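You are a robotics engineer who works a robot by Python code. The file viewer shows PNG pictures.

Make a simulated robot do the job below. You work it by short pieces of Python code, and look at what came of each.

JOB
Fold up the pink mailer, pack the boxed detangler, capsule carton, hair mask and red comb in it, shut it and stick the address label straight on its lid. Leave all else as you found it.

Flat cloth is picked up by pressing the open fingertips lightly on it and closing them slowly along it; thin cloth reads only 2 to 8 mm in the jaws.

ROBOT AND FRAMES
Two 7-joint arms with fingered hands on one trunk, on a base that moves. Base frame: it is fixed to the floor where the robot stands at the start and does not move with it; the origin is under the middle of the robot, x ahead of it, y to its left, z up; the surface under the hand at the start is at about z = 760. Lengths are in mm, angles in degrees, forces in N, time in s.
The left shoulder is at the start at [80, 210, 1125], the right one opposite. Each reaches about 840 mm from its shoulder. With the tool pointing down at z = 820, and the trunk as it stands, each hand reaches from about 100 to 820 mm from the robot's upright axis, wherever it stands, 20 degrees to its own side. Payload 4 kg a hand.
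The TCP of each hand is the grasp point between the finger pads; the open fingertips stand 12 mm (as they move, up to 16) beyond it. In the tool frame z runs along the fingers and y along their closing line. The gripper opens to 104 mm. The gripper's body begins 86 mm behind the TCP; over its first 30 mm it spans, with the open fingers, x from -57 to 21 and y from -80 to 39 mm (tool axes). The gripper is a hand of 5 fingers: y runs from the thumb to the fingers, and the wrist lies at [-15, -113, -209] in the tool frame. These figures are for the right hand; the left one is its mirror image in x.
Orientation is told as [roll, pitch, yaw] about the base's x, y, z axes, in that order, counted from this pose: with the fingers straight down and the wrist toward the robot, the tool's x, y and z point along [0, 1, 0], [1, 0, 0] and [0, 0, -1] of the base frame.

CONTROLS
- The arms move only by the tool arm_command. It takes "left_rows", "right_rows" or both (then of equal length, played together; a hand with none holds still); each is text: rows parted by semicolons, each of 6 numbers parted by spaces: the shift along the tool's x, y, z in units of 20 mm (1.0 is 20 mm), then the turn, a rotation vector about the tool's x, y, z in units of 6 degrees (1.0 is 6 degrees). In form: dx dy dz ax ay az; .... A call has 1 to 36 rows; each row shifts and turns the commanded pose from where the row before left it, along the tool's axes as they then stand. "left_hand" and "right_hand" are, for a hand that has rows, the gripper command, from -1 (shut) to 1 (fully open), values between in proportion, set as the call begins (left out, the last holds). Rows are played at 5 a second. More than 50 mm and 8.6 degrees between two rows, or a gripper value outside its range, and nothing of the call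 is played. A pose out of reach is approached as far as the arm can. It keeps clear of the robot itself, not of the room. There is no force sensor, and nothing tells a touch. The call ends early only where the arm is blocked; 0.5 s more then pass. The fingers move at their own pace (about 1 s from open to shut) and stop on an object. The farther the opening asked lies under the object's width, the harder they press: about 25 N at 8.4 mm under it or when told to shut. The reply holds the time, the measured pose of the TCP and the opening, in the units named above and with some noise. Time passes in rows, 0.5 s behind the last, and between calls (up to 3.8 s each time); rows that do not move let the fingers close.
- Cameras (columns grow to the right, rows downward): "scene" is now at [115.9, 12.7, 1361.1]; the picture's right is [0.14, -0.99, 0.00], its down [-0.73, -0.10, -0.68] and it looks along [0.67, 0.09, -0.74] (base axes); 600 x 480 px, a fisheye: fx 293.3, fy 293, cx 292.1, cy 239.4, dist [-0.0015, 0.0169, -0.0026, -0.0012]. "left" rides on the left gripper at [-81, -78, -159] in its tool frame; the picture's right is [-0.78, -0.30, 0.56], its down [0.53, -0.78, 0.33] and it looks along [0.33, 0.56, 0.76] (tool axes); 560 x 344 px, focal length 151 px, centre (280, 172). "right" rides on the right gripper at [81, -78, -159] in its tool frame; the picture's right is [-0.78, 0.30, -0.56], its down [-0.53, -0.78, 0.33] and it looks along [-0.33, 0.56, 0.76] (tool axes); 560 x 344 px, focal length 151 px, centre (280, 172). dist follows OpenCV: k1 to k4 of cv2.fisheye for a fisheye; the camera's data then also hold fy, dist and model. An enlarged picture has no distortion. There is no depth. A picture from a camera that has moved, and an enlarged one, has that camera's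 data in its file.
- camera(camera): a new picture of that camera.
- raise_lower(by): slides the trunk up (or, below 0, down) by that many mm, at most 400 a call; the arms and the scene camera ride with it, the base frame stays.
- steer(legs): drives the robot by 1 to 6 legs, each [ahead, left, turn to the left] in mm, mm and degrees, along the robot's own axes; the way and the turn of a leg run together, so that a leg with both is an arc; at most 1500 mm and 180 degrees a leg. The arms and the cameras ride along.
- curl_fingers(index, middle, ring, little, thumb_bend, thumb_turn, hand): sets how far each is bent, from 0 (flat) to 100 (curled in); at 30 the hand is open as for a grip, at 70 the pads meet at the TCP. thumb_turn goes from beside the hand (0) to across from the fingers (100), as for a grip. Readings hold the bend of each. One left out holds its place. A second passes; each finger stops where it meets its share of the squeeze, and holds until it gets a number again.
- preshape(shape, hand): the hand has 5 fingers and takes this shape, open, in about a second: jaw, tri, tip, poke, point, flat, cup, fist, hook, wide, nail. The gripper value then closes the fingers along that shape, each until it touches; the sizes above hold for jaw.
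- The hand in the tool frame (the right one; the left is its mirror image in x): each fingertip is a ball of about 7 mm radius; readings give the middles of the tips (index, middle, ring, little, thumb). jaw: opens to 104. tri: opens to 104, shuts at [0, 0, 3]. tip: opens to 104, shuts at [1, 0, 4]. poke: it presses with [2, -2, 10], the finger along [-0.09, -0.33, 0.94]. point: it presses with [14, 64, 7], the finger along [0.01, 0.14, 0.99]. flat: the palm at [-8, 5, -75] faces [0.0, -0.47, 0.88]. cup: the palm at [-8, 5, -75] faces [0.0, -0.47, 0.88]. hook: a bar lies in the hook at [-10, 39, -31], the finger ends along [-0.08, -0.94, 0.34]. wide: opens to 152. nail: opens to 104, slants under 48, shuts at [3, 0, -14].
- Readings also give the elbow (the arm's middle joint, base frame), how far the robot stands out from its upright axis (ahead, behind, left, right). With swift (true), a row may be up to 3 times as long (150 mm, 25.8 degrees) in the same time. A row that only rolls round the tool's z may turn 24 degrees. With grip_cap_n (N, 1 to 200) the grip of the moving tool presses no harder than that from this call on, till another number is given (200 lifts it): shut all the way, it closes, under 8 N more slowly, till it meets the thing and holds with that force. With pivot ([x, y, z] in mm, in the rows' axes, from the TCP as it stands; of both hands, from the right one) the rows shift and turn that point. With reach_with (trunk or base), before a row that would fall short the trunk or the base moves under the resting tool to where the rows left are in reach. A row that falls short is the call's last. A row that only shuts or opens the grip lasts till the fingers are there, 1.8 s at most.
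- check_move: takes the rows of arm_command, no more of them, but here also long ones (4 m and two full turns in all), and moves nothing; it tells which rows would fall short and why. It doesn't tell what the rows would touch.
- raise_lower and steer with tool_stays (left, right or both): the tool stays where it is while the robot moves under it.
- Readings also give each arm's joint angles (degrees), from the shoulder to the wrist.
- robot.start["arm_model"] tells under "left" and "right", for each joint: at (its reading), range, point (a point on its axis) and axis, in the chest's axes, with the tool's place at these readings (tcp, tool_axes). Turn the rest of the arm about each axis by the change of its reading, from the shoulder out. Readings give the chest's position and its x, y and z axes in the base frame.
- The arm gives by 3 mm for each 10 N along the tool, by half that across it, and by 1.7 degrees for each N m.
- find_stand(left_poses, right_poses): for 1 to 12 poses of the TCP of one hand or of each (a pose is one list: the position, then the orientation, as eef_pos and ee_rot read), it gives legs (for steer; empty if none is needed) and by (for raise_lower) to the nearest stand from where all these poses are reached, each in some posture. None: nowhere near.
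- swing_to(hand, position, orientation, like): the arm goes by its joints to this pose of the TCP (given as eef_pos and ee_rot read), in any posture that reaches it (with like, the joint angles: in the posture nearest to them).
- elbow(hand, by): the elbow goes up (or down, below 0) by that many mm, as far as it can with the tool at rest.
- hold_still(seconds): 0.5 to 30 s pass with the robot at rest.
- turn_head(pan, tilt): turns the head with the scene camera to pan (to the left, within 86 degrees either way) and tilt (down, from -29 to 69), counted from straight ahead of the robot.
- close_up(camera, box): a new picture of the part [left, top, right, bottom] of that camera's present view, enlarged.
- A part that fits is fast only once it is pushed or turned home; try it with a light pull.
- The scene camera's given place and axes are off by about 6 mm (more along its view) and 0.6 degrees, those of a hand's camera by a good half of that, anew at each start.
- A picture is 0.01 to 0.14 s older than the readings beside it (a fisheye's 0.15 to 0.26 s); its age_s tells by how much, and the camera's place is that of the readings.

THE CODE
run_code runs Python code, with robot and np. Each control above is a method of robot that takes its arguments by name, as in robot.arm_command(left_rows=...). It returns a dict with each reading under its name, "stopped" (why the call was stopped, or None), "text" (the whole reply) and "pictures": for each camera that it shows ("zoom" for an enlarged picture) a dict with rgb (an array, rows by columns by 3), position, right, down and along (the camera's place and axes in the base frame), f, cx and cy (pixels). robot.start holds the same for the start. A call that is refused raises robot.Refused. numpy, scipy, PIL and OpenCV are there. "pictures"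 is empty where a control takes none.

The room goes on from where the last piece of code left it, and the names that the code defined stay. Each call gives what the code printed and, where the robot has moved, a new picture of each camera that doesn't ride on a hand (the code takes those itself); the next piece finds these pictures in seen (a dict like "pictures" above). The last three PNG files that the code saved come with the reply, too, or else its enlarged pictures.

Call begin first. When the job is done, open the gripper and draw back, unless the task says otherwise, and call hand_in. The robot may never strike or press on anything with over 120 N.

Request:
begin()

```text
The code runs in /workdir/runs/start0.
time_s: 0.0
left_eef_pos: [402.8, 401.3, 952.5]
left_ee_rot: [-0.2, 0.0, 0.0]
left_finger_gap: 103.6
left_shape: jaw
left_bend: [30.0, 30.0, 30.0, 30.0, 30.0, 97.0]
left_fingertips: [[-5.7, 57.6, 3.3], [10.8, 59.8, 3.7], [28.1, 59.1, 0.1], [43.4, 57.1, -19.1], [-0.3, -58.8, 2.6]]
left_joint angles: [62.1, 42.6, -20.5, 113.8, 42.9, -115.3, -10.6]
left_elbow: [159.9, 378.3, 891.6]
right_eef_pos: [538.7, -91.5, 985.1]
right_ee_rot: [-0.1, 0.2, 0.0]
right_finger_gap: 103.8
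right_shape: jaw
right_bend: [30.0, 30.0, 30.0, 30.0, 30.0, 97.0]
right_fingertips: [[6.4, 57.8, 2.4], [-10.6, 58.2, 4.5], [-27.6, 59.2, -0.1], [-43.1, 56.9, -18.9], [0.6, -58.1, 2.3]]
right_joint angles: [-14.5, 52.2, -2.7, 98.0, -8.7, -114.1, 10.6]
right_elbow: [296.4, -153.6, 926.7]
trunk travel left (down, up): [-500.0, 340.0]
robot x, y, heading: [0.1, -1.5, -0.1]
stands out: [614.0, 270.0, 465.0, 287.0]
chest position: [3.0, 1.2, 1124.6]
chest axes: [[1.0, 0.0, -0.0024], [0.0, 1.0, -0.0011], [0.0024, 0.0011, 1.0]]
head pan, tilt: [7.8, 47.3]
at 0 s; pictures: scene
```

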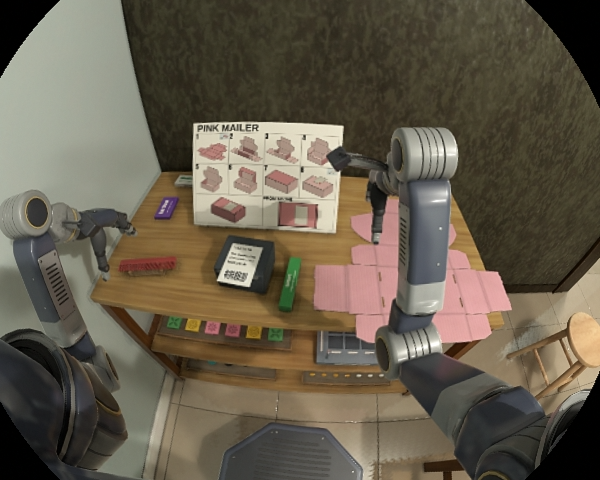

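```python
import time
from PIL import Image
print(robot.start.keys())
r=robot.close_up(camera='scene', box=[185,115,350,240])
print(r.keys())
z=r['pictures']['zoom']; print({k:(v if k!='rgb' else v.shape) for k,v in z.items()})
Image.fromarray(z['rgb']).save('a.png')
r=robot.close_up(camera='scene', box=[90,160,320,330])
Image.fromarray(r['pictures']['zoom']['rgb']).save('b.png')
r=robot.close_up(camera='scene', box=[300,170,530,360])
Image.fromarray(r['pictures']['zoom']['rgb']).save('c.png')
print(robot.start['arm_model'])
print(r['text'])
```

```text
dict_keys(['stopped', 'text', 'time_s', 'left_eef_pos', 'left_ee_rot', 'left_finger_gap', 'left_shape', 'left_bend', 'left_fingertips', 'left_joint angles', 'left_elbow', 'right_eef_pos', 'right_ee_rot', 'right_finger_gap', 'right_shape', 'right_bend', 'right_fingertips', 'right_joint angles', 'right_elbow', 'trunk travel left (down, up)', 'robot x, y, heading', 'stands out', 'chest position', 'chest axes', 'head pan, tilt', 'pictures', 'arm_model'])
dict_keys(['stopped', 'text', '3.29 times; it has an f, cx and cy of its own', 'pictures'])
{'position': array([ 115.9,   12.7, 1361.1]), 'right': array([ 1.356e-01, -9.908e-01,  7.000e-04]), 'down': array([-0.73  , -0.1004, -0.6761]), 'along': array([ 0.6699,  0.0911, -0.7368]), 'f': 965.4, 'cx': 394.1, 'cy': 527.8, 'age_s': 0.195, 'rgb': (600, 600, 3)}
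{'left': {'at': [62.11, 42.58, -20.53, 113.78, 42.9, -115.26, -10.57], 'range': [[-107.0, 107.0], [-66.0, 124.0], [-147.0, 147.0], [2.0, 147.0], [-164.0, 164.0], [-115.0, 115.0], [-172.0, 172.0]], 'point': [[77.1, 208.7, 70.5], [77.3, 208.8, 0.5], [105.9, 262.7, -65.6], [160.2, 379.5, -232.7], [192.4, 380.9, -140.1], [284.0, 414.7, 39.1], [326.3, 414.7, -16.7]], 'axis': [[-0.0024, -0.0011, 1.0], [0.8838, -0.4678, 0.0016], [-0.3183, -0.5988, 0.7349], [0.7075, -0.6661, -0.2363], [-0.4491, -0.1655, -0.878], [0.1467, -0.983, 0.1103], [-0.6055, -0.0011, 0.7958]], 'slides': [False, False, False, False, False, False, False], 'tcp': [398.4, 399.9, -169.7], 'tool_axes': [[-0.0007, 1.0, 0.0008], [1.0, 0.0007, 0.0047], [0.0047, 0.0008, -1.0]]}, 'right': {'at': [-14.45, 52.25, -2.67, 97.97, -8.7, -114.15, 10.61], 'range': [[-107.0, 107.0], [-66.0, 124.0], [-147.0, 147.0], [2.0, 147.0], [-164.0, 164.0], [-115.0, 115.0], [-172.0, 172.0]], 'point': [[77.1, -211.3, 70.1], [77.3, -211.2, 0.1], [146.3, -193.4, -54.9], [295.8, -155.7, -198.8], [323.8, -144.1, -105.6], [419.1, -109.9, 71.6], [461.4, -109.9, 15.8]], 'axis': [[0.0024, 0.0011, -1.0], [0.2496, -0.9684, -0.0004], [0.7671, 0.198, -0.6102], [0.2769, -0.9602, 0.0365], [0.4668, 0.1676, 0.8684], [0.1466, -0.983, 0.1109], [0.6049, 0.0004, -0.7963]], 'slides': [False, False, False, False, False, False, False], 'tcp': [533.3, -94.8, -137.2], 'tool_axes': [[0.0, 1.0, 0.0005], [1.0, 0.0, 0.0038], [0.0038, 0.0005, -1.0]]}}
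1.86 times; it has an f, cx and cy of its own
at 0 s; pictures: a.png, b.png, c.png
```

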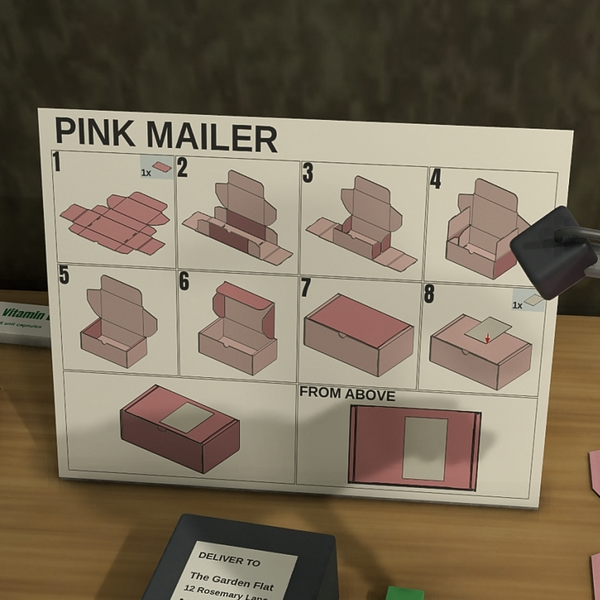

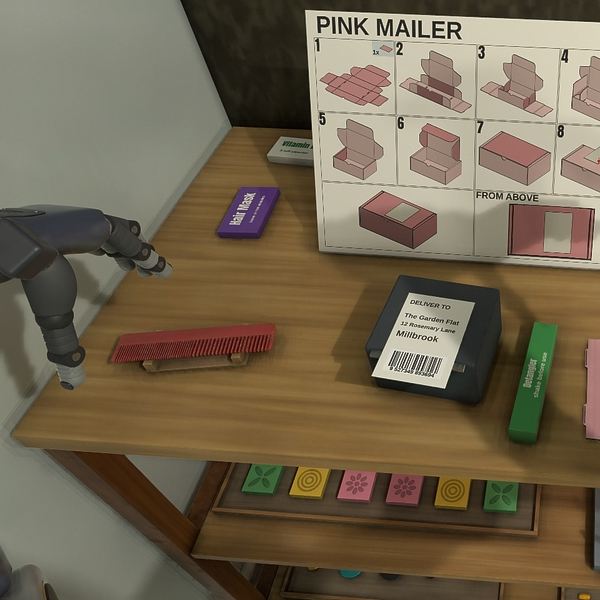

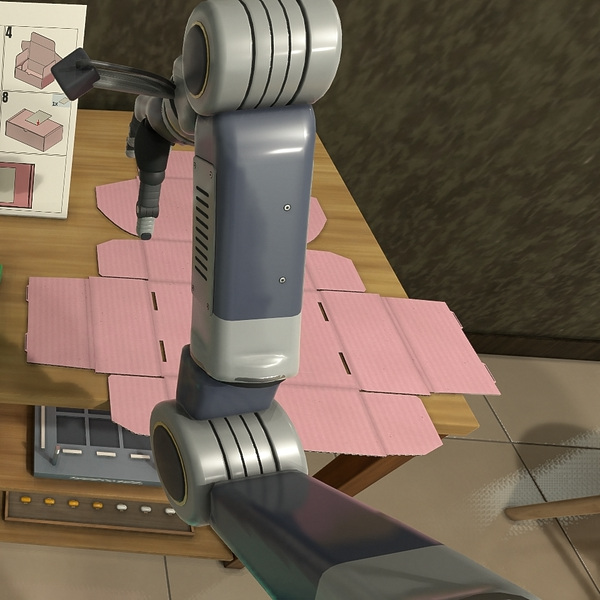

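```python
def zoom(box,name,cam='scene'):
    r=robot.close_up(camera=cam, box=[int(b) for b in box])
    z=r['pictures']['zoom']
    Image.fromarray(z['rgb']).save(name)
    return z
zoom([190,125,270,205],'a.png');zoom([262,125,342,205],'b.png');zoom([200,185,330,240],'c.png');
```

```text
at 0 s; pictures: a.png, b.png, c.png
```

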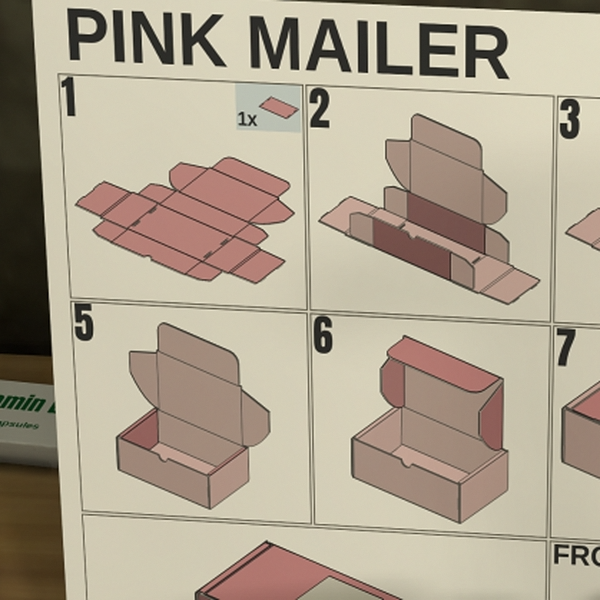

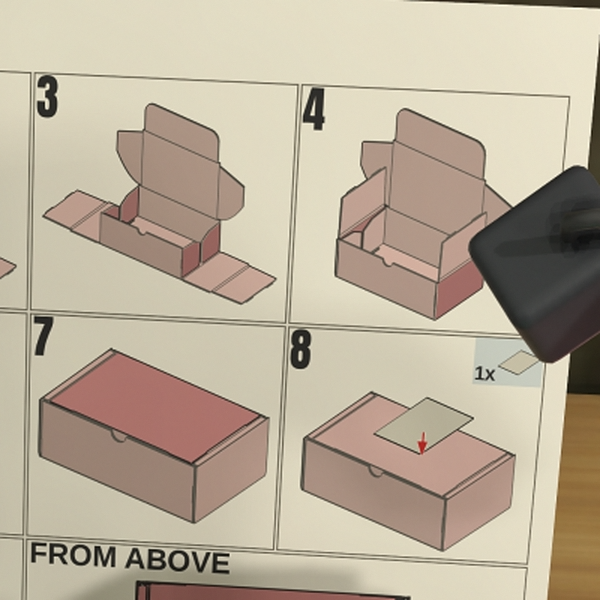

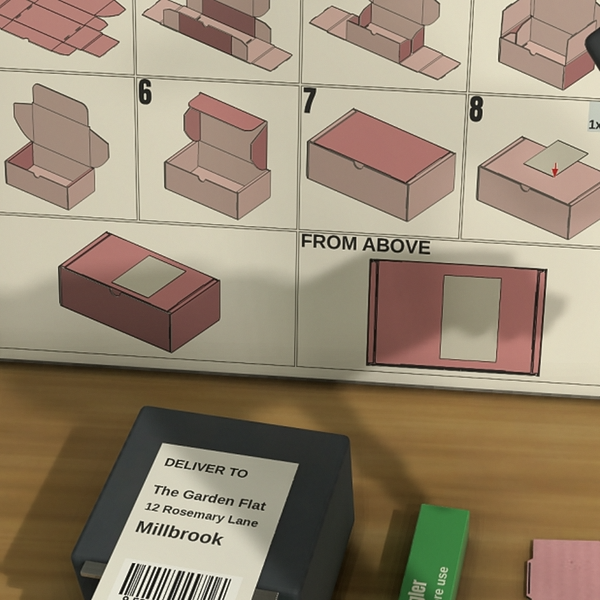

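```python
lib = r'''
import numpy as np, cv2, time
from PIL import Image, ImageDraw
from scipy.spatial.transform import Rotation as Rot
R0=np.array([[0,1,0],[1,0,0],[0,0,-1.]]).T
def rpy2R(r): return Rot.from_euler('xyz',r,degrees=True).as_matrix()@R0
def R2rpy(R): return Rot.from_matrix(R@R0.T).as_euler('xyz',degrees=True)
def A(*a): return np.array(a if len(a)>1 else a[0],float)
S={}
def upd(r):
    for k,v in r.items():
        if k not in('pictures',): S[k]=v
    return r
def pose(h): return A(S[h+'_eef_pos']), rpy2R(S[h+'_ee_rot'])
def tips(h):
    p,R=pose(h); return A(S[h+'_fingertips'])@R.T+p
def st(h=None):
    for k in ([h] if h else ['left','right']):
        print(k,S[k+'_eef_pos'],S[k+'_ee_rot'],'gap',S[k+'_finger_gap'],'q',S[k+'_joint angles'],'elb',S[k+'_elbow'])
    print('t',S['time_s'],'stopped',S.get('stopped'),'base',S['robot x, y, heading'],'chest',S['chest position'])
def proj(c,P):
    P=np.atleast_2d(A(P))-c['position']
    x=P@c['right'];y=P@c['down'];z=P@c['along']
    if c.get('dist') is not None and len(c.get('dist')):
        r=np.hypot(x,y);th=np.arctan2(r,z);k=c['dist']
        td=th*(1+k[0]*th**2+k[1]*th**4+k[2]*th**6+k[3]*th**8)
        s=td/np.maximum(r,1e-9)
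        return np.c_[c['f']*x*s+c['cx'],c.get('fy',c['f'])*y*s+c['cy']]
    return np.c_[c['f']*x/z+c['cx'],c['f']*y/z+c['cy']]
def ray(c,u,v):
    x=(u-c['cx'])/c['f'];y=(v-c['cy'])/c.get('fy',c['f'])
    if c.get('dist') is not None and len(c.get('dist')):
        td=np.hypot(x,y);th=td;k=c['dist']
        for i in range(20): th=td/(1+k[0]*th**2+k[1]*th**4+k[2]*th**6+k[3]*th**8)
        s=np.sin(th)/max(td,1e-9); d=c['right']*x*s+c['down']*y*s+c['along']*np.cos(th)
    else: d=c['right']*x+c['down']*y+c['along']
    return d/np.linalg.norm(d)
def hit(c,u,v,z=760,ax=2):
    d=ray(c,u,v);p=c['position'];return p+d*(z-p[ax])/d[ax]
def tri(obs):
    M=np.zeros((3,3));b=np.zeros(3)
    for c,u,v in obs:
        d=ray(c,u,v);Q=np.eye(3)-np.outer(d,d);M+=Q;b+=Q@c['position']
    P=np.linalg.solve(M,b)
    e=[np.linalg.norm(np.cross(P-c['position'],ray(c,u,v))) for c,u,v in obs]
    return P.round(1),np.round(e,1)
def save(c,name,scale=1):
    im=Image.fromarray(c['rgb'] if isinstance(c,dict) else c)
    if scale!=1: im=im.resize((int(im.width*scale),int(im.height*scale)),Image.LANCZOS)
    im.save(name)
def cam(n,name=None,scale=1):
    r=robot.camera(camera=n);c=r['pictures'][n]
    if name: save(c,name,scale)
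    return c
def zoom(box,name=None,c='scene'):
    r=robot.close_up(camera=c, box=[int(b) for b in box]); z=r['pictures']['zoom']
    if name: save(z,name)
    return z
def zat(P,w,name=None,c='scene'):
    k=cam(c);u,v=proj(k,P)[0];H,W=k['rgb'].shape[:2]
    u=np.clip(u,w/2,W-w/2);v=np.clip(v,min(w,H)/2,H-min(w,H)/2)
    return zoom([u-w/2,max(0,v-w/2),u+w/2,min(H,v+w/2)],name,c)
def ortho(c,x0,x1,y0,y1,z,s=2,name=None,grid=50):
    xs=np.arange(x1,x0,-1/s);ys=np.arange(y1,y0,-1/s)
    Y,X=np.meshgrid(ys,xs);uv=proj(c,np.c_[X.ravel(),Y.ravel(),np.full(X.size,z)]).astype(np.float32)
    im=cv2.remap(c['rgb'],uv[:,0].reshape(X.shape),uv[:,1].reshape(X.shape),cv2.INTER_CUBIC)
    if name:
        I=Image.fromarray(im);d=ImageDraw.Draw(I,'RGBA')
        if grid:
            for x in np.arange(np.ceil(x0/grid)*grid,x1,grid):
                d.line([0,(x1-x)*s,I.width,(x1-x)*s],fill=(0,255,255,70));d.text((2,(x1-x)*s),str(int(x)),fill=(0,0,0))
            for y in np.arange(np.ceil(y0/grid)*grid,y1,grid):
                d.line([(y1-y)*s,0,(y1-y)*s,I.height],fill=(0,255,255,70));d.text(((y1-y)*s+2,2),str(int(y)),fill=(0,0,0))
        I.save(name)
    return im
def mkrows(p,R,way,step=20,astep=6):
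    rows=[]
    for w in way:
        q=A(w[0]);Q=R if w[1] is None else (rpy2R(w[1]) if np.size(w[1])==3 else A(w[1]))
        rv=Rot.from_matrix(R.T@Q).as_rotvec()
        n=w[2] if len(w)>2 and w[2] else max(1,int(np.ceil(max(np.linalg.norm(q-p)/step,np.degrees(np.linalg.norm(rv))/astep)-1e-6)))
        p0,Ra=p,R
        for i in range(1,n+1):
            pi=p0+(q-p0)*i/n;Ri=Ra@Rot.from_rotvec(rv*i/n).as_matrix()
            rows.append(np.r_[R.T@(pi-p)/20,np.degrees(rv/n)/6]);p,R=pi,Ri
    return rows,p,R
def fmt(rows): return ';'.join(' '.join('%.4f'%x for x in r) for r in rows)
'''
open('lib.py','w').write(lib); exec(lib)
upd(robot.start)
cl=cam('left','a.png',1.6);cr=cam('right','b.png',1.6)
print({k:v for k,v in cl.items() if k!='rgb'})
cs=cam('scene');print({k:v for k,v in cs.items() if k!='rgb'})
ortho(cs,250,850,-450,600,760,1,'c.png');
print(robot.camera(camera='left')['text'])
```

```text
{'position': array([ 325.1,  321.8, 1111. ]), 'right': array([-0.2987, -0.7763, -0.555 ]), 'down': array([-0.7761,  0.536 , -0.3322]), 'along': array([ 0.5554,  0.3315, -0.7627]), 'f': 151.3, 'cx': 280.0, 'cy': 172.0, 'age_s': 0.101}
{'position': array([ 115.9,   12.7, 1361.1]), 'right': array([ 1.356e-01, -9.908e-01,  7.000e-04]), 'down': array([-0.73  , -0.1004, -0.6761]), 'along': array([ 0.6699,  0.0911, -0.7368]), 'f': 293.3, 'cx': 292.1, 'cy': 239.4, 'fy': 293.0, 'dist': array([-0.0015,  0.0169, -0.0026, -0.0012]), 'model': 'fisheye', 'age_s': 0.195}
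taken
at 0 s; pictures: a.png, b.png, c.png
```

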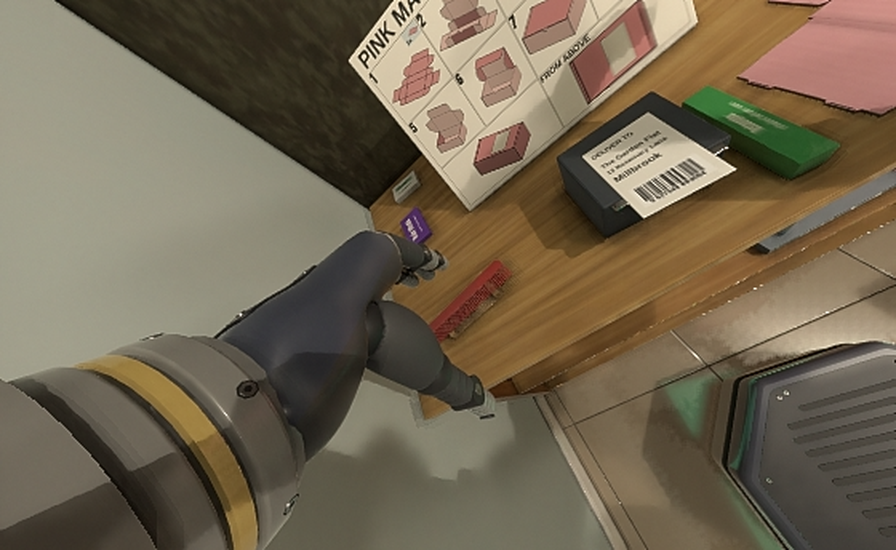

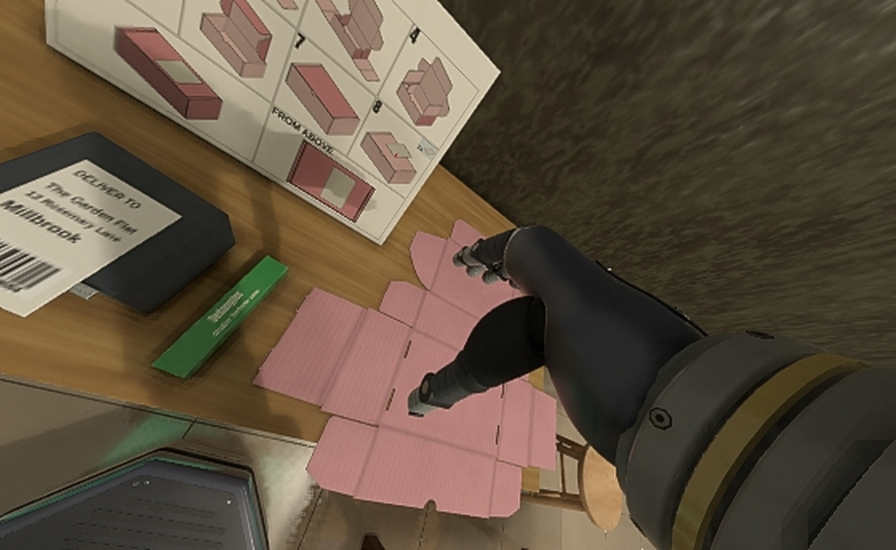

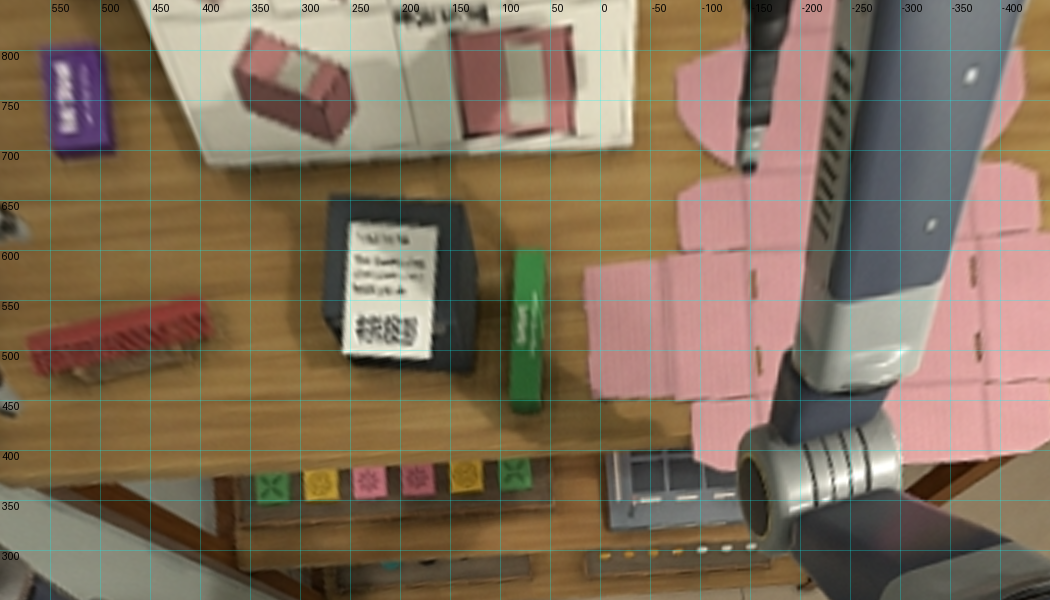

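```python
lib2 = r'''
CMD={}
def sync(h=None):
    for k in ([h] if h else ['left','right']): CMD[k]=pose(k)
def short(r):
    t=r.get('text','')
    keys=('time_s','left_','right_','trunk travel','robot x','stands out','chest','head pan')
    ex=[l for l in t.split('\n') if l.strip() and not l.startswith(keys)]
    if ex: print('  >>',' | '.join(ex)[:700])
def mv(left=None,right=None,step=20,astep=6,lh=None,rh=None,quiet=False,**kw):
    W={'left':left,'right':right};rows={};end={}
    for h,w in W.items():
        if w is not None:
            rows[h],p,R=mkrows(*CMD[h],w,step,astep);end[h]=(p,R)
    n=max(len(v) for v in rows.values())
    for h in rows: rows[h]=rows[h]+[np.zeros(6)]*(n-len(rows[h]))
    for i in range(0,n,36):
        a={h+'_rows':fmt(rows[h][i:i+36]) for h in rows}
        if i==0:
            if lh is not None: a['left_hand']=lh
            if rh is not None: a['right_hand']=rh
        r=upd(robot.arm_command(**a,**kw));short(r)
        if r['stopped']:
            print('STOPPED',r['stopped']);
            for h in rows: sync(h)
            st();return False
    for h in rows:
        CMD[h]=end[h];p,R=pose(h)
        if not quiet: print(h,S[h+'_eef_pos'],S[h+'_ee_rot'],'err',(p-end[h][0]).round(1),'aerr',np.degrees(Rot.from_matrix(R@end[h][1].T).as_rotvec()).round(1),'gap',S[h+'_finger_gap'])
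    return True
def go(h,p,r=None,n=None,g=None,**kw):
    return mv(**{h:[(p,r,n)],h[0]+'h':g},**kw)
def path(h,w,g=None,**kw): return mv(**{h:w,h[0]+'h':g},**kw)
def rel(h,d,r=None,n=None,g=None,**kw): return go(h,CMD[h][0]+A(d),r,n,g,**kw)
def grip(h,g,n=5,**kw): return go(h,CMD[h][0],None,n,g,**kw)
def chk(h,w):
    rows,_,_=mkrows(*CMD[h],w,200,60)
    r=robot.check_move(**{h+'_rows':fmt(rows)});print(r['text']);return r
def head(p,t): r=upd(robot.turn_head(pan=p,tilt=t));return r['pictures'].get('scene')
def shape(h,s): r=upd(robot.preshape(shape=s,hand=h));short(r)
def curl(h,**k): r=upd(robot.curl_fingers(hand=h,**k));short(r);print(S[h+'_bend'],S[h+'_fingertips'])
def swing(h,p,r,like=None):
    if np.size(r)==9: r=R2rpy(A(r))
    k=dict(like=[float(x) for x in like]) if like is not None else {}
    x=upd(robot.swing_to(hand=h,position=[float(a) for a in p],orientation=[float(a) for a in r],**k));short(x);sync(h);st(h)
def steer(*legs,**k):
    r=upd(robot.steer(legs=[[float(x) for x in l] for l in legs],**k));short(r);sync();st()
def lift(by,**k):
    r=upd(robot.raise_lower(by=float(by),**k));short(r);sync();st()
def elbow(h,by):
    r=upd(robot.elbow(hand=h,by=float(by)));short(r);st(h)
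'''
open('lib2.py','w').write(lib2); exec(lib2)
sync()
chk('right',[([400,-520,1050],[0,0,-20])])
go('right',[400,-520,1050],[0,0,-20],step=35)
st()
c=head(-25,55)
```

```text
every row is in reach
right fingertips at the last pose, as now bent (base frame): [[455.0, -537.0, 1047.0], [450.0, -553.0, 1046.0], [444.0, -569.0, 1050.0], [437.0, -582.0, 1069.0], [343.0, -502.0, 1048.0]]
  >> right joints allow a turn about the tool's z of: [150.0, -50.0]
right [397.8, -522.4, 1047.8] [0.0, -0.1, -19.9] err [-2.2 -2.4 -2.2] aerr [-0.  -0.1  0.1] gap 103.5
left [404.8, 401.9, 951.8] [-0.2, 0.1, 0.0] gap 103.6 q [62.1, 42.9, -20.5, 113.7, 43.1, -115.4, -10.4] elb [160.0, 381.5, 891.2]
right [397.8, -522.4, 1047.8] [0.0, -0.1, -19.9] gap 103.5 q [6.4, 100.9, 71.5, 94.9, -65.0, -100.7, -75.7] elb [376.0, -221.7, 1175.4]
t 3.9 stopped None base [0.1, -1.5, -0.1] chest [2.4, -0.3, 1123.7]
at 5 s; pictures: scene
```

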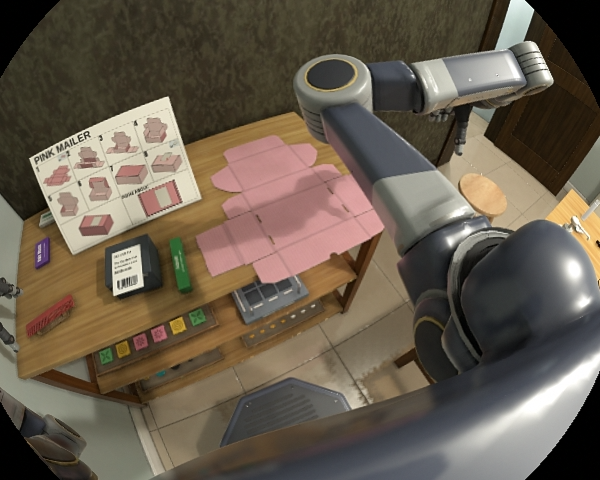

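```python
z=zoom([190,120,390,300],'a.png')
z0=z
ortho(z,340,930,-580,60,762,1.6,'b.png');
elbow('right',-200)
c=head(-70,55);save(c,'c.png',1.5)
c=head(60,55)
```

```text
>> right hand out of reach, approached as far as the arm can: row 1
right [398.3, -521.7, 1050.2] [0.0, -0.1, -19.9] gap 103.5 q [14.2, 85.6, 55.5, 94.6, -45.9, -115.3, -65.1] elb [371.2, -267.9, 1089.0]
t 6.5 stopped None base [0.1, -1.5, -0.1] chest [2.1, -1.4, 1122.0]
Traceback (most recent call last):
  File "code5", line 5, in <module>
    c=head(-70,55);save(c,'c.png',1.5)
                   ~~~~^^^^^^^^^^^^^^^
AttributeError: 'NoneType' object has no attribute '__array_interface__'
at 8 s; pictures: scene, a.png, b.png
```

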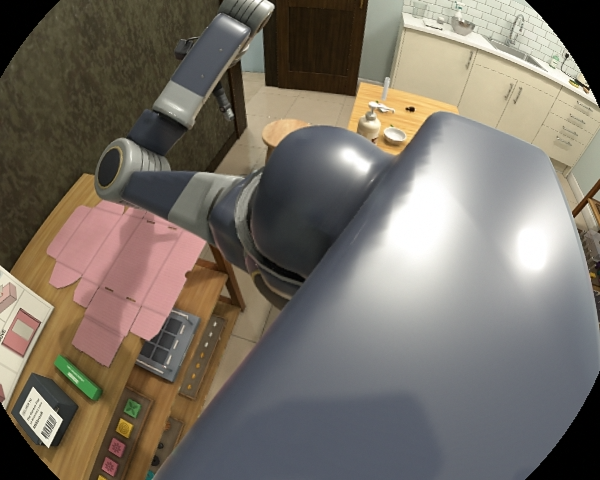

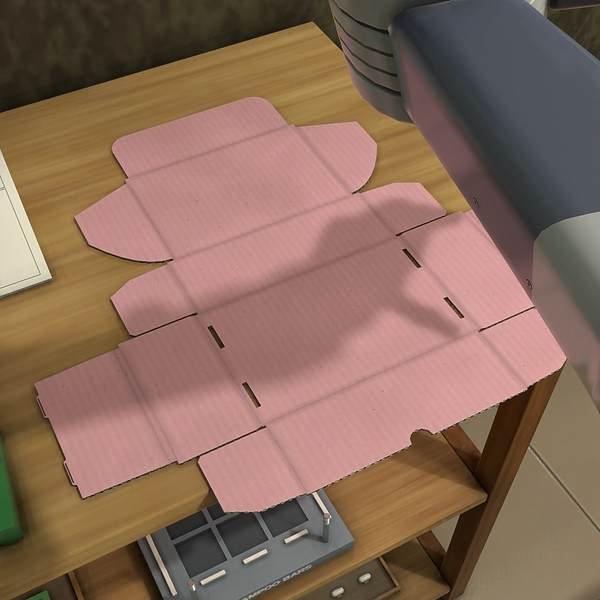

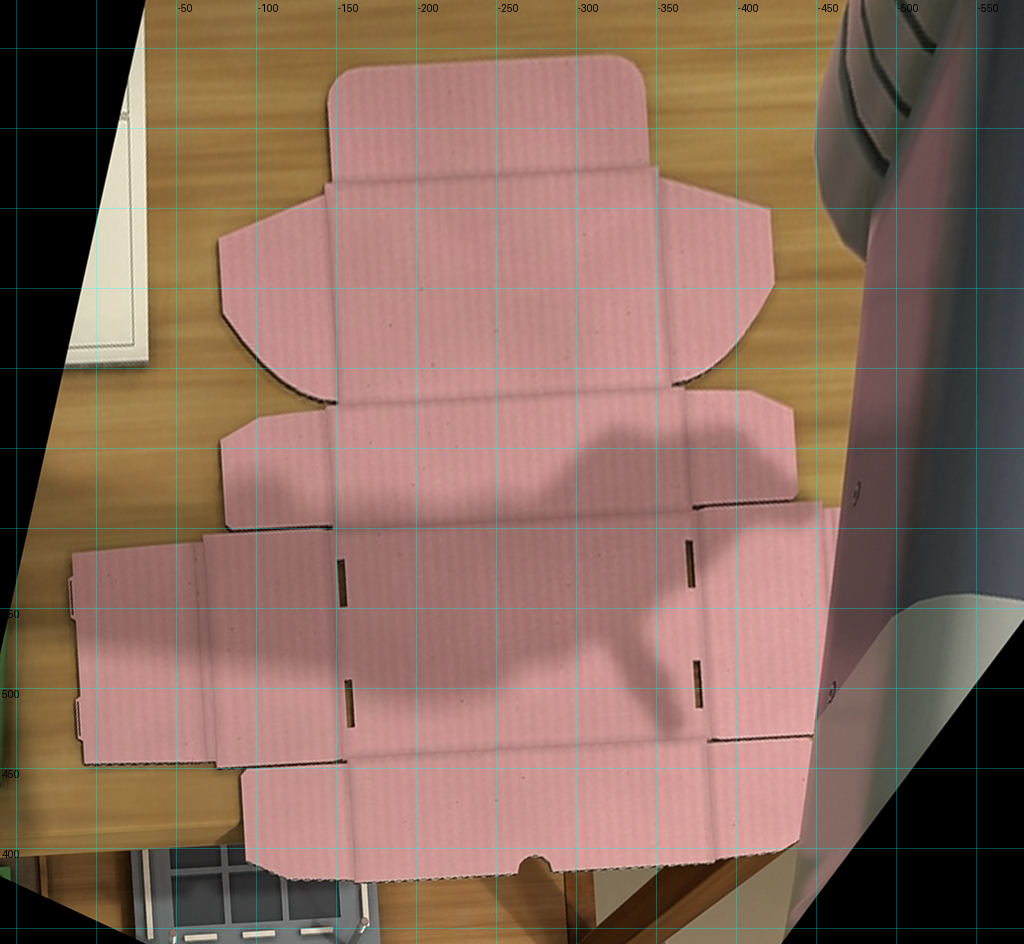

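```python
def head(p,t):
    upd(robot.turn_head(pan=p,tilt=t)); return cam('scene')
sync()
cr=cam('right','a.png',1.8)
c=head(-10,69)
ortho(c,-300,800,-900,600,0,0.7,'b.png',100);
ortho(cr,-600,800,-1200,300,0,0.7,'c.png',100);
```

```text
at 10 s; pictures: scene, a.png, b.png, c.png
```

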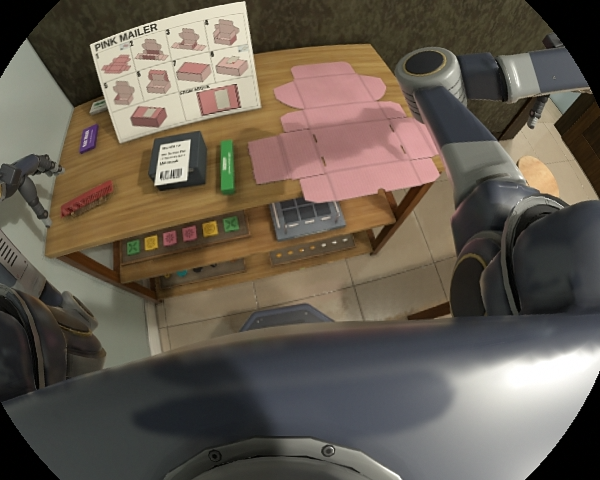

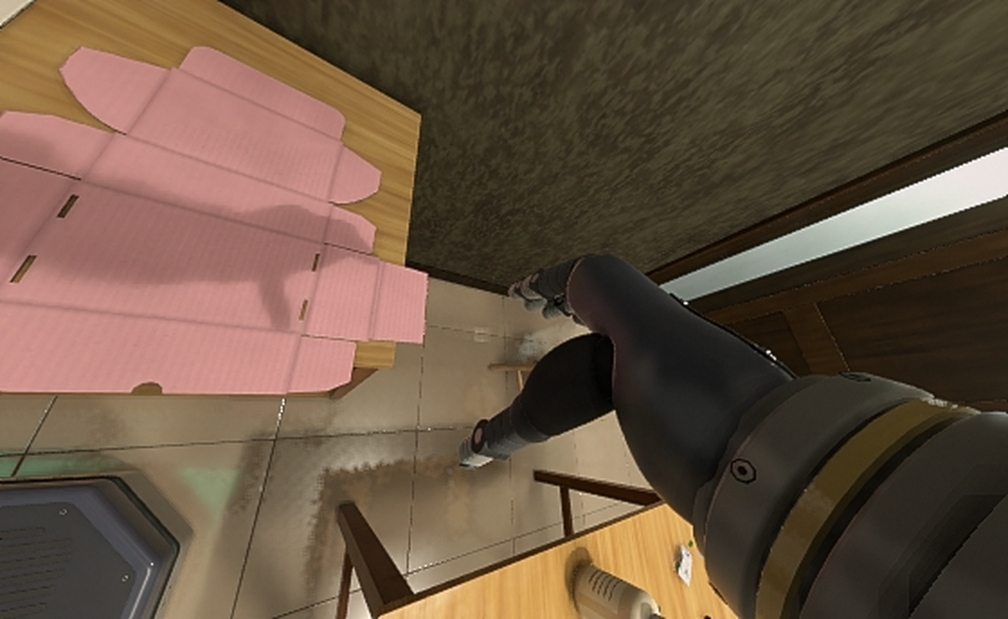

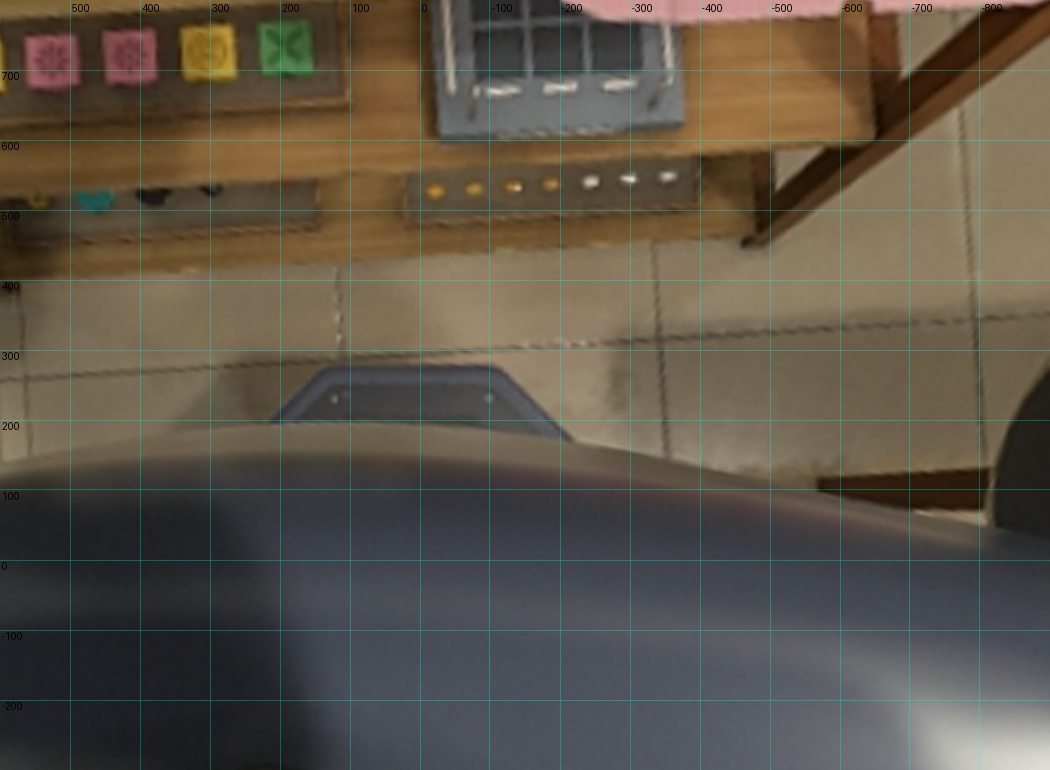

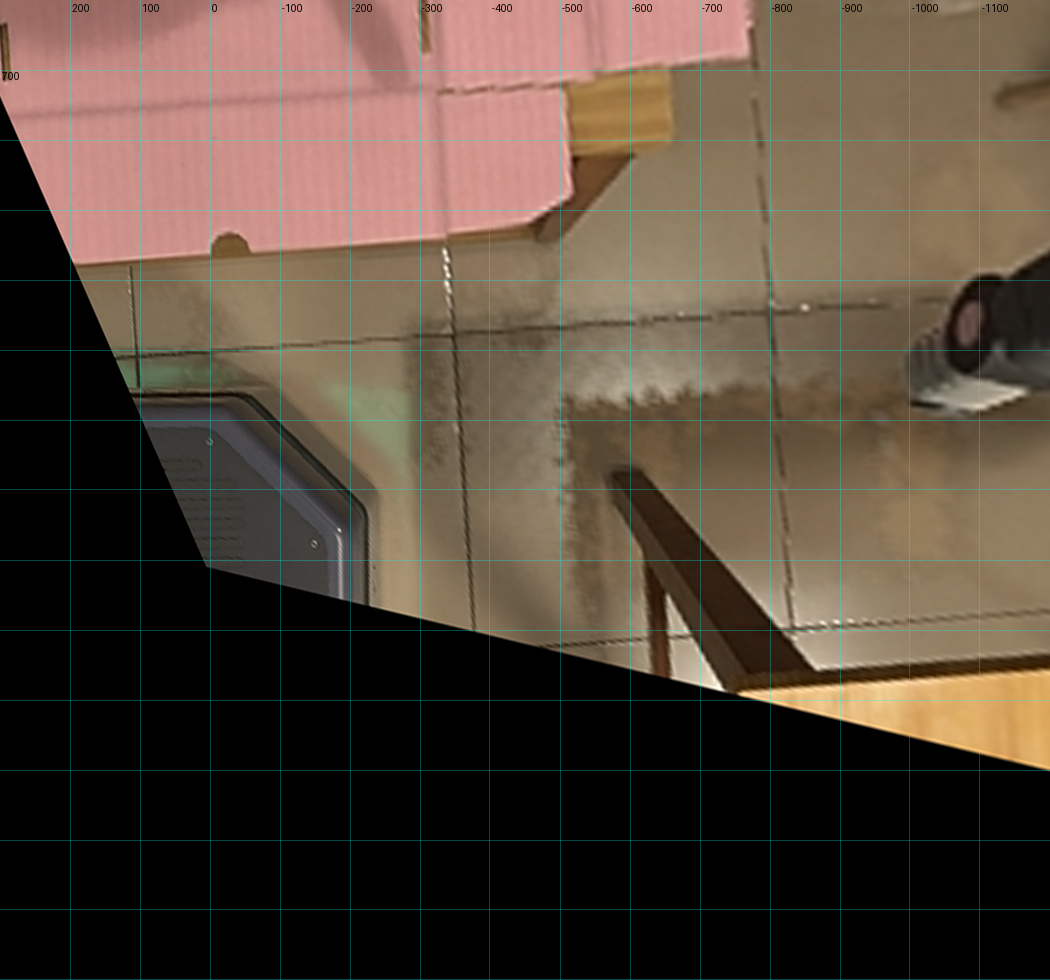

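```python
for z in (700,750,800):
    print(z,[hit(cr,u/1.8,v/1.8,z).round(0) for u,v in [(378,614),(660,502),(585,580),(685,565)]])
print('leg foot',hit(cr,345/1.8,507/1.8,0),hit(cr,537/1.8,475/1.8,0))
lib3=r'''
from scipy.optimize import least_squares
AM=robot.start['arm_model']
def chestT():
    return A(S['chest position']),A(S['chest axes']).T
def fk(h,q,ch=None):
    m=AM[h];R=np.eye(3);t=np.zeros(3);pts=[]
    for i in range(7):
        a=A(m['axis'][i]);a/=np.linalg.norm(a);p=A(m['point'][i])
        pts.append(R@p+t)
        Ri=Rot.from_rotvec(a*np.radians(q[i]-m['at'][i])).as_matrix()
        t=R@(p-Ri@p)+t;R=R@Ri
    c,C=ch or chestT()
    return C@(R@A(m['tcp'])+t)+c, C@R@A(m['tool_axes']).T, np.array(pts)@C.T+c
def ik(h,p,R,q0=None,ch=None,w=0.02):
    if np.size(R)==3: R=rpy2R(R)
    q0=A(S[h+'_joint angles'] if q0 is None else q0);rg=A(AM[h]['range'])
    def f(q):
        P,Q,_=fk(h,q,ch)
        return np.r_[P-p,200*Rot.from_matrix(Q@R.T).as_rotvec(),w*(q-q0)]
    s=least_squares(f,np.clip(q0,rg[:,0]+2.1,rg[:,1]-2.1),bounds=(rg[:,0]+2,rg[:,1]-2),max_nfev=60)
    return s.x,np.linalg.norm(s.fun[:6])
def iks(h,p,R,n=12,ch=None,show=True):
    rg=A(AM[h]['range']);out=[];rs=np.random.RandomState(0)
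    for i in range(n):
        q0=A(S[h+'_joint angles']) if i==0 else rg.mean(1)+(rs.rand(7)-.5)*(rg[:,1]-rg[:,0])*.7
        q,e=ik(h,A(p),R,q0,ch,0.005)
        if e<2:
            mg=np.minimum(q-rg[:,0],rg[:,1]-q).min();out.append((mg,q,fk(h,q,ch)[2]))
    out.sort(key=lambda x:-x[0])
    if show:
        for mg,q,P in out[:5]: print('  mg %.0f'%mg,q.round(0),'elb',P[3].round(0),'wr',P[5].round(0))
        if not out: print('  none')
    return out
'''
open('lib3.py','w').write(lib3); exec(lib3)
for h in ('left','right'):
    p,R,P=fk(h,S[h+'_joint angles']);print(p.round(1),R2rpy(R).round(1),S[h+'_eef_pos'],P.round(0))
    p,R=pose(h);print(((P-p)@R).round(0))
```

```text
700 [array([ 126., -560.,  700.]), array([  181., -1281.,   700.]), array([  82., -961.,  700.]), array([   36., -1345.,   700.])]
750 [array([ 149., -546.,  750.]), array([  198., -1197.,   750.]), array([ 108., -908.,  750.]), array([   67., -1253.,   750.])]
800 [array([ 171., -532.,  800.]), array([  215., -1112.,   800.]), array([ 135., -854.,  800.]), array([   98., -1162.,   800.])]
leg foot [ 115.9446362  -594.12132112    0.        ] [  159.6383128  -1430.85382349     0.        ]
[400.1 398.5 954.6] [-0.  -0.1  0. ] [404.8, 401.8, 951.8] [[  79.  207. 1192.]
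 [  79.  207. 1122.]
 [ 108.  262. 1057.]
 [ 163.  380.  891.]
 [ 195.  381.  984.]
 [ 286.  414. 1164.]
 [ 329.  413. 1108.]]
[[-195. -326. -239.]
 [-195. -326. -169.]
 [-140. -297. -104.]
 [ -21. -241.   61.]
 [ -21. -210.  -32.]
 [  11. -119. -212.]
 [  11.  -77. -156.]]
[ 395.2 -524.5 1050.3] [  0.1  -0.3 -19.8] [398.2, -521.9, 1050.0] [[  79. -213. 1192.]
 [  79. -213. 1122.]
 [ 166. -235. 1115.]
 [ 373. -270. 1088.]
 [ 331. -339. 1143.]
 [ 282. -500. 1259.]
 [ 322. -514. 1203.]]
[[ 182. -405. -143.]
 [ 182. -405.  -73.]
 [ 191. -316.  -66.]
 [ 228. -110.  -38.]
 [ 149. -126.  -93.]
 [ -19. -116. -209.]
 [ -19.  -74. -153.]]
at 10 s; pictures: none, as the robot has not moved
```

```python
lift(100)
steer([40,-190,3.2])
c=head(-10,55)
```

```text
left [402.2, 400.9, 1051.0] [-0.2, 0.1, 0.0] gap 103.6 q [62.1, 42.5, -20.5, 113.6, 42.9, -115.3, -10.7] elb [164.8, 380.8, 991.7]
right [398.2, -521.1, 1147.9] [0.0, -0.1, -19.9] gap 103.5 q [14.2, 84.8, 55.5, 95.0, -45.2, -115.2, -65.0] elb [373.3, -268.0, 1186.6]
t 11.5 stopped None base [0.1, -1.5, -0.1] chest [3.2, 1.1, 1225.2]
left [425.1, 239.1, 1052.4] [0.0, 0.2, 3.6] gap 103.6 q [62.0, 42.7, -20.4, 113.7, 42.9, -115.4, -10.6] elb [185.0, 201.6, 992.1]
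right [477.9, -682.6, 1148.8] [0.1, 0.0, -16.3] gap 103.5 q [14.3, 84.9, 55.4, 94.7, -45.2, -115.3, -64.8] elb [437.0, -429.4, 1185.2]
t 13.6 stopped None base [46.2, -188.3, 3.6] chest [50.3, -186.5, 1224.6]
at 15 s; pictures: scene
```

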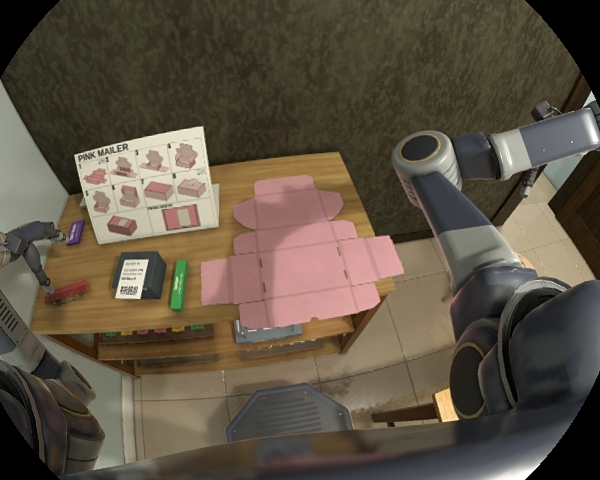

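```python
z1=zoom([190,155,410,345],'a.png')
ortho(z1,340,1030,-600,60,762,1.5,'b.png');
c1=cam('scene')
ortho(c1,300,1030,-600,650,760,0.85,'c.png');
for h,p,r in [('left',[540,-230,775],[0,0,-20]),('right',[400,-300,780],[0,0,0]),('right',[400,-300,780],[0,-40,0]),('right',[400,-300,760],[0,-80,0])]:
    print(h,p,r);iks(h,p,r,6)
```

```text
left [540, -230, 775] [0, 0, -20]
  mg 56 [-38.  21.   2.  75.  -9. -59.  13.] elb [185. -22. 937.] wr [ 439. -177.  984.]
  mg 55 [ -2.  27. -51.  75.   3. -60.  32.] elb [240.  47. 953.] wr [ 439. -177.  984.]
  mg 55 [ -8.  25. -40.  75.  -0. -60.  27.] elb [225.  31. 946.] wr [ 439. -177.  984.]
  mg 21 [-80.  60. 105.  75. 143.  39. 137.] elb [ 158. -232. 1079.] wr [ 438. -177.  984.]
  mg 9 [ 98. -47. -91.  75. 148.  46. 152.] elb [ 140. -192. 1021.] wr [ 438. -177.  984.]
right [400, -300, 780] [0, 0, 0]
  mg 32 [-17. -23.  -5. 115. -19. -60.  29.] elb [  16. -441.  955.] wr [ 287. -315.  989.]
  mg 3 [   3.  -24.  -18.  115.  161.   57. -160.] elb [  -1. -399.  959.] wr [ 286. -315.  989.]
  mg 2 [-82.  73. 145. 115.   5. -42. -88.] elb [ 153. -101. 1152.] wr [ 287. -315.  989.]
  mg 2 [ -42.  -23.   12.  115.  162.   63. -140.] elb [  42. -488.  957.] wr [ 286. -315.  989.]
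  mg 2 [ 47. -38. -41. 115. 162.  48. 170.] elb [ -10. -265.  998.] wr [ 287. -313.  989.]
right [400, -300, 780] [0, -40, 0]
  mg 25 [  0. -41. -16.  97.  39.  27. -43.] elb [ -69. -409. 1010.] wr [ 179. -315.  867.]
  mg 22 [ 16. -44. -18.  97.   7.  23. -18.] elb [ -77. -348. 1022.] wr [ 179. -315.  867.]
right [400, -300, 760] [0, -80, 0]
  mg 23 [ 16. -17. -25.  42.   7.  92. -11.] elb [  34. -377.  944.] wr [ 174. -315.  685.]
  mg 23 [ 15. -17. -25.  42.   7.  92. -12.] elb [  35. -378.  943.] wr [ 174. -315.  685.]
  mg 22 [  3. -16. -23.  42.  17.  93. -15.] elb [  42. -400.  941.] wr [ 174. -315.  685.]
  mg 19 [ 59. -24. -22.  42. -36.  96.   4.] elb [  55. -281.  959.] wr [ 174. -315.  685.]
at 15 s; pictures: a.png, b.png, c.png
```

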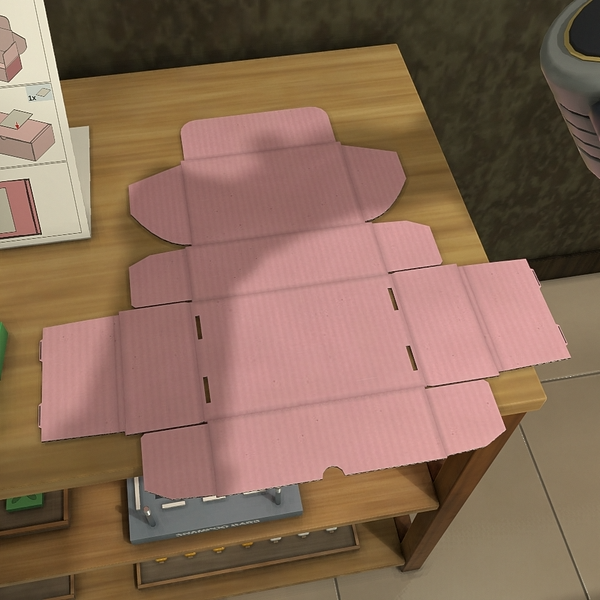

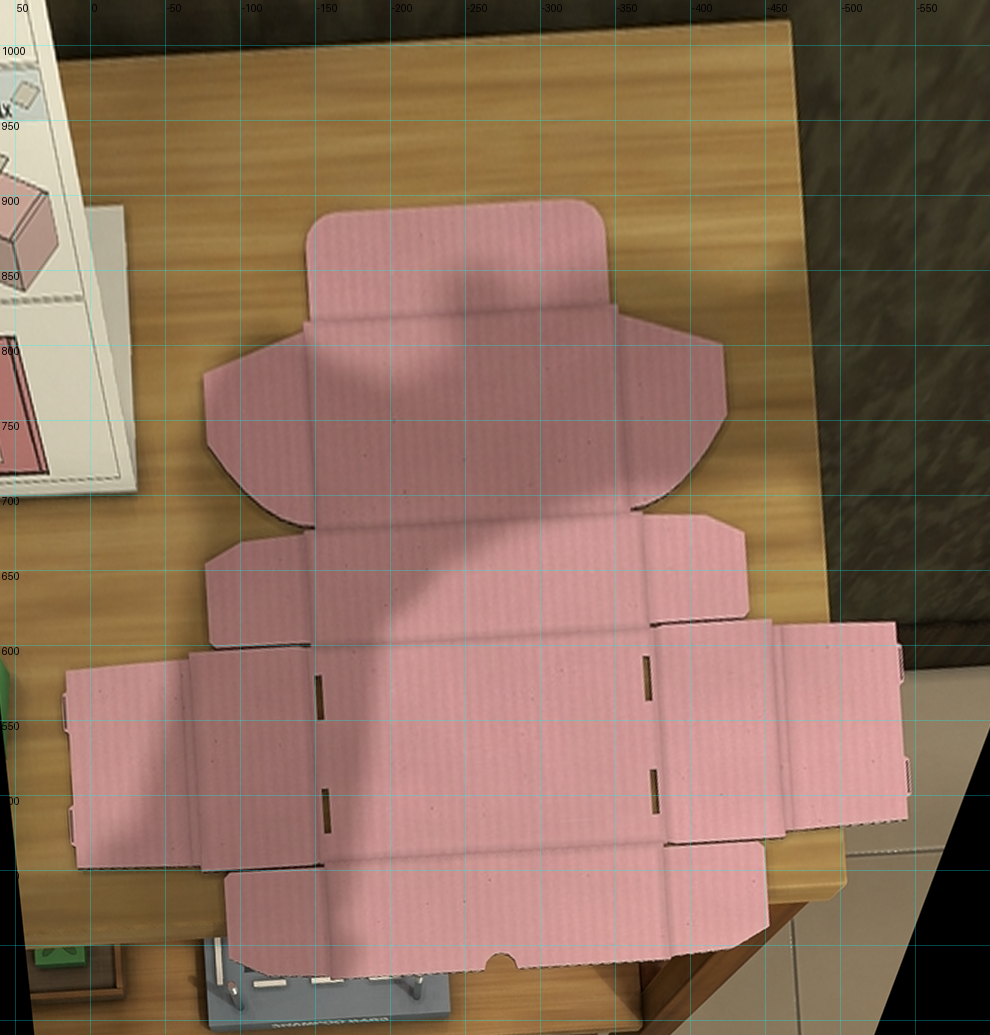

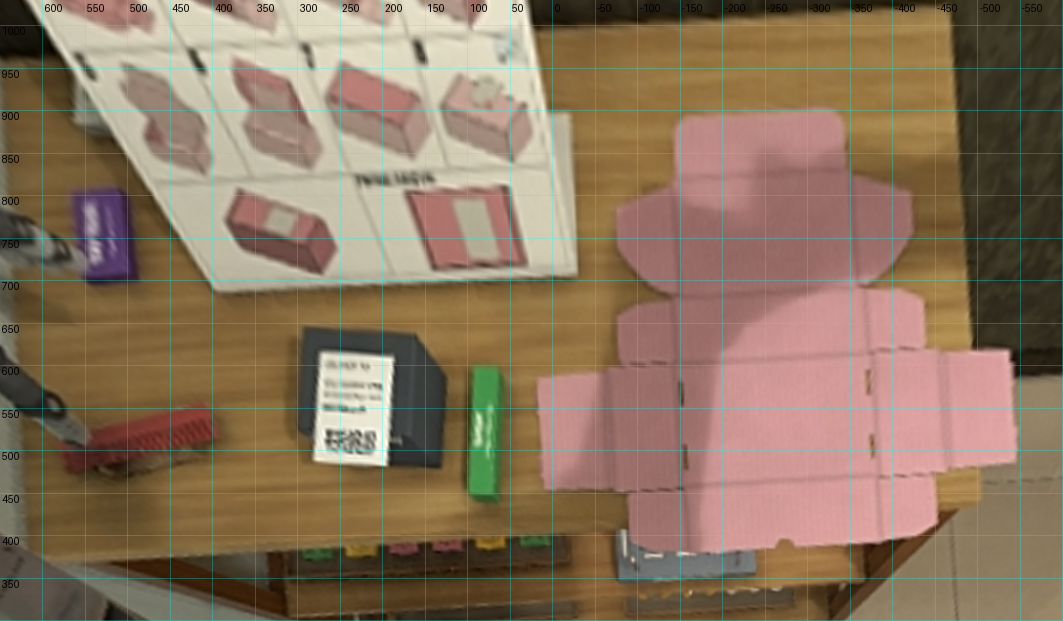

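```python
go('left',[520,-130,920],[0,0,-25],step=35)
swing('right',[440,-420,900],[0,0,10],like=[-17,0,-5,105,-19,-70,29])
for s in ['poke','point','tip','nail','hook','flat','tri','wide','fist','jaw']:
    shape('right',s);print(s,S['right_bend'],S['right_fingertips'],S['right_finger_gap'])
shape('left','poke')
cam('left','a.png',1.6);cam('right','b.png',1.6);
```

```text
>> left joints allow a turn about the tool's z of: [190.0, -60.0]
left [518.7, -129.1, 920.3] [0.3, -0.4, -24.7] err [-1.3  0.9  0.3] aerr [ 0.1 -0.5  0.3] gap 103.6
right [439.7, -420.7, 900.1] [-0.1, 0.1, 10.1] gap 103.5 q [-21.7, -5.2, 42.1, 127.3, 18.5, -88.9, -20.3] elb [98.3, -397.2, 924.0]
t 22.0 stopped None base [46.1, -188.2, 3.6] chest [49.0, -187.0, 1224.6]
poke [65.0, 90.0, 91.0, 92.0, 100.0, 94.0] [[1.5, 7.2, 5.4], [-9.2, -3.6, -42.1], [-25.6, -7.3, -48.8], [-37.1, -9.4, -56.3], [10.6, 0.9, -37.9]] 0.0
point [27.0, 97.0, 98.0, 96.0, 100.0, 62.0] [[14.0, 64.3, -1.2], [-10.0, -8.3, -51.8], [-25.2, -10.2, -58.7], [-37.5, -10.9, -60.9], [18.8, 33.1, -25.3]] 0.0
tip [31.0, 94.0, 96.0, 97.0, 33.0, 97.0] [[1.1, 58.5, 2.6], [-9.0, -3.9, -48.6], [-25.7, -7.7, -57.1], [-35.2, -8.0, -63.1], [0.6, -55.0, 3.0]] 92.9
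nail [31.0, 93.0, 95.0, 96.0, 35.0, 97.0] [[0.6, 58.7, 2.3], [-8.8, -4.1, -47.2], [-25.1, -6.6, -55.6], [-36.4, -7.6, -62.1], [-0.1, -59.2, 1.8]] 90.9
hook [56.0, 49.0, 56.0, 63.0, 76.0, 17.0] [[8.4, 35.4, -14.5], [-10.9, 40.0, -8.5], [-28.4, 32.6, -14.5], [-47.7, 24.3, -27.6], [47.1, 50.2, -41.9]] 40.1
flat [4.0, 3.0, 3.0, 9.0, 33.0, 9.0] [[10.2, 92.9, -21.5], [-10.4, 103.7, -15.3], [-32.5, 94.4, -19.5], [-53.9, 70.5, -30.4], [41.2, 55.9, -47.1]] 96.1
tri [30.0, 29.0, 92.0, 92.0, 33.0, 91.0] [[8.6, 58.7, 2.4], [-9.4, 59.5, 4.0], [-25.3, -7.4, -50.2], [-38.3, -9.0, -55.5], [8.2, -51.7, 3.5]] 97.7
wide [15.0, 17.0, 16.0, 16.0, 0.0, 100.0] [[5.6, 81.7, -14.9], [-10.9, 81.2, -11.4], [-28.6, 79.4, -14.4], [-47.2, 67.9, -26.9], [-0.6, -82.7, -13.4]] 151.1
fist [97.0, 98.0, 97.0, 96.0, 88.0, 64.0] [[4.9, -6.3, -53.0], [-10.5, -6.4, -54.2], [-24.4, -10.2, -58.7], [-37.4, -10.9, -60.6], [20.9, 21.4, -20.0]] 0.0
jaw [33.0, 37.0, 34.0, 41.0, 33.0, 96.0] [[7.0, 55.3, 4.1], [-11.0, 49.7, 3.7], [-28.1, 54.7, 1.8], [-43.6, 48.0, -15.2], [2.0, -56.1, 2.6]] 93.3
at 36 s; pictures: scene, a.png, b.png
```

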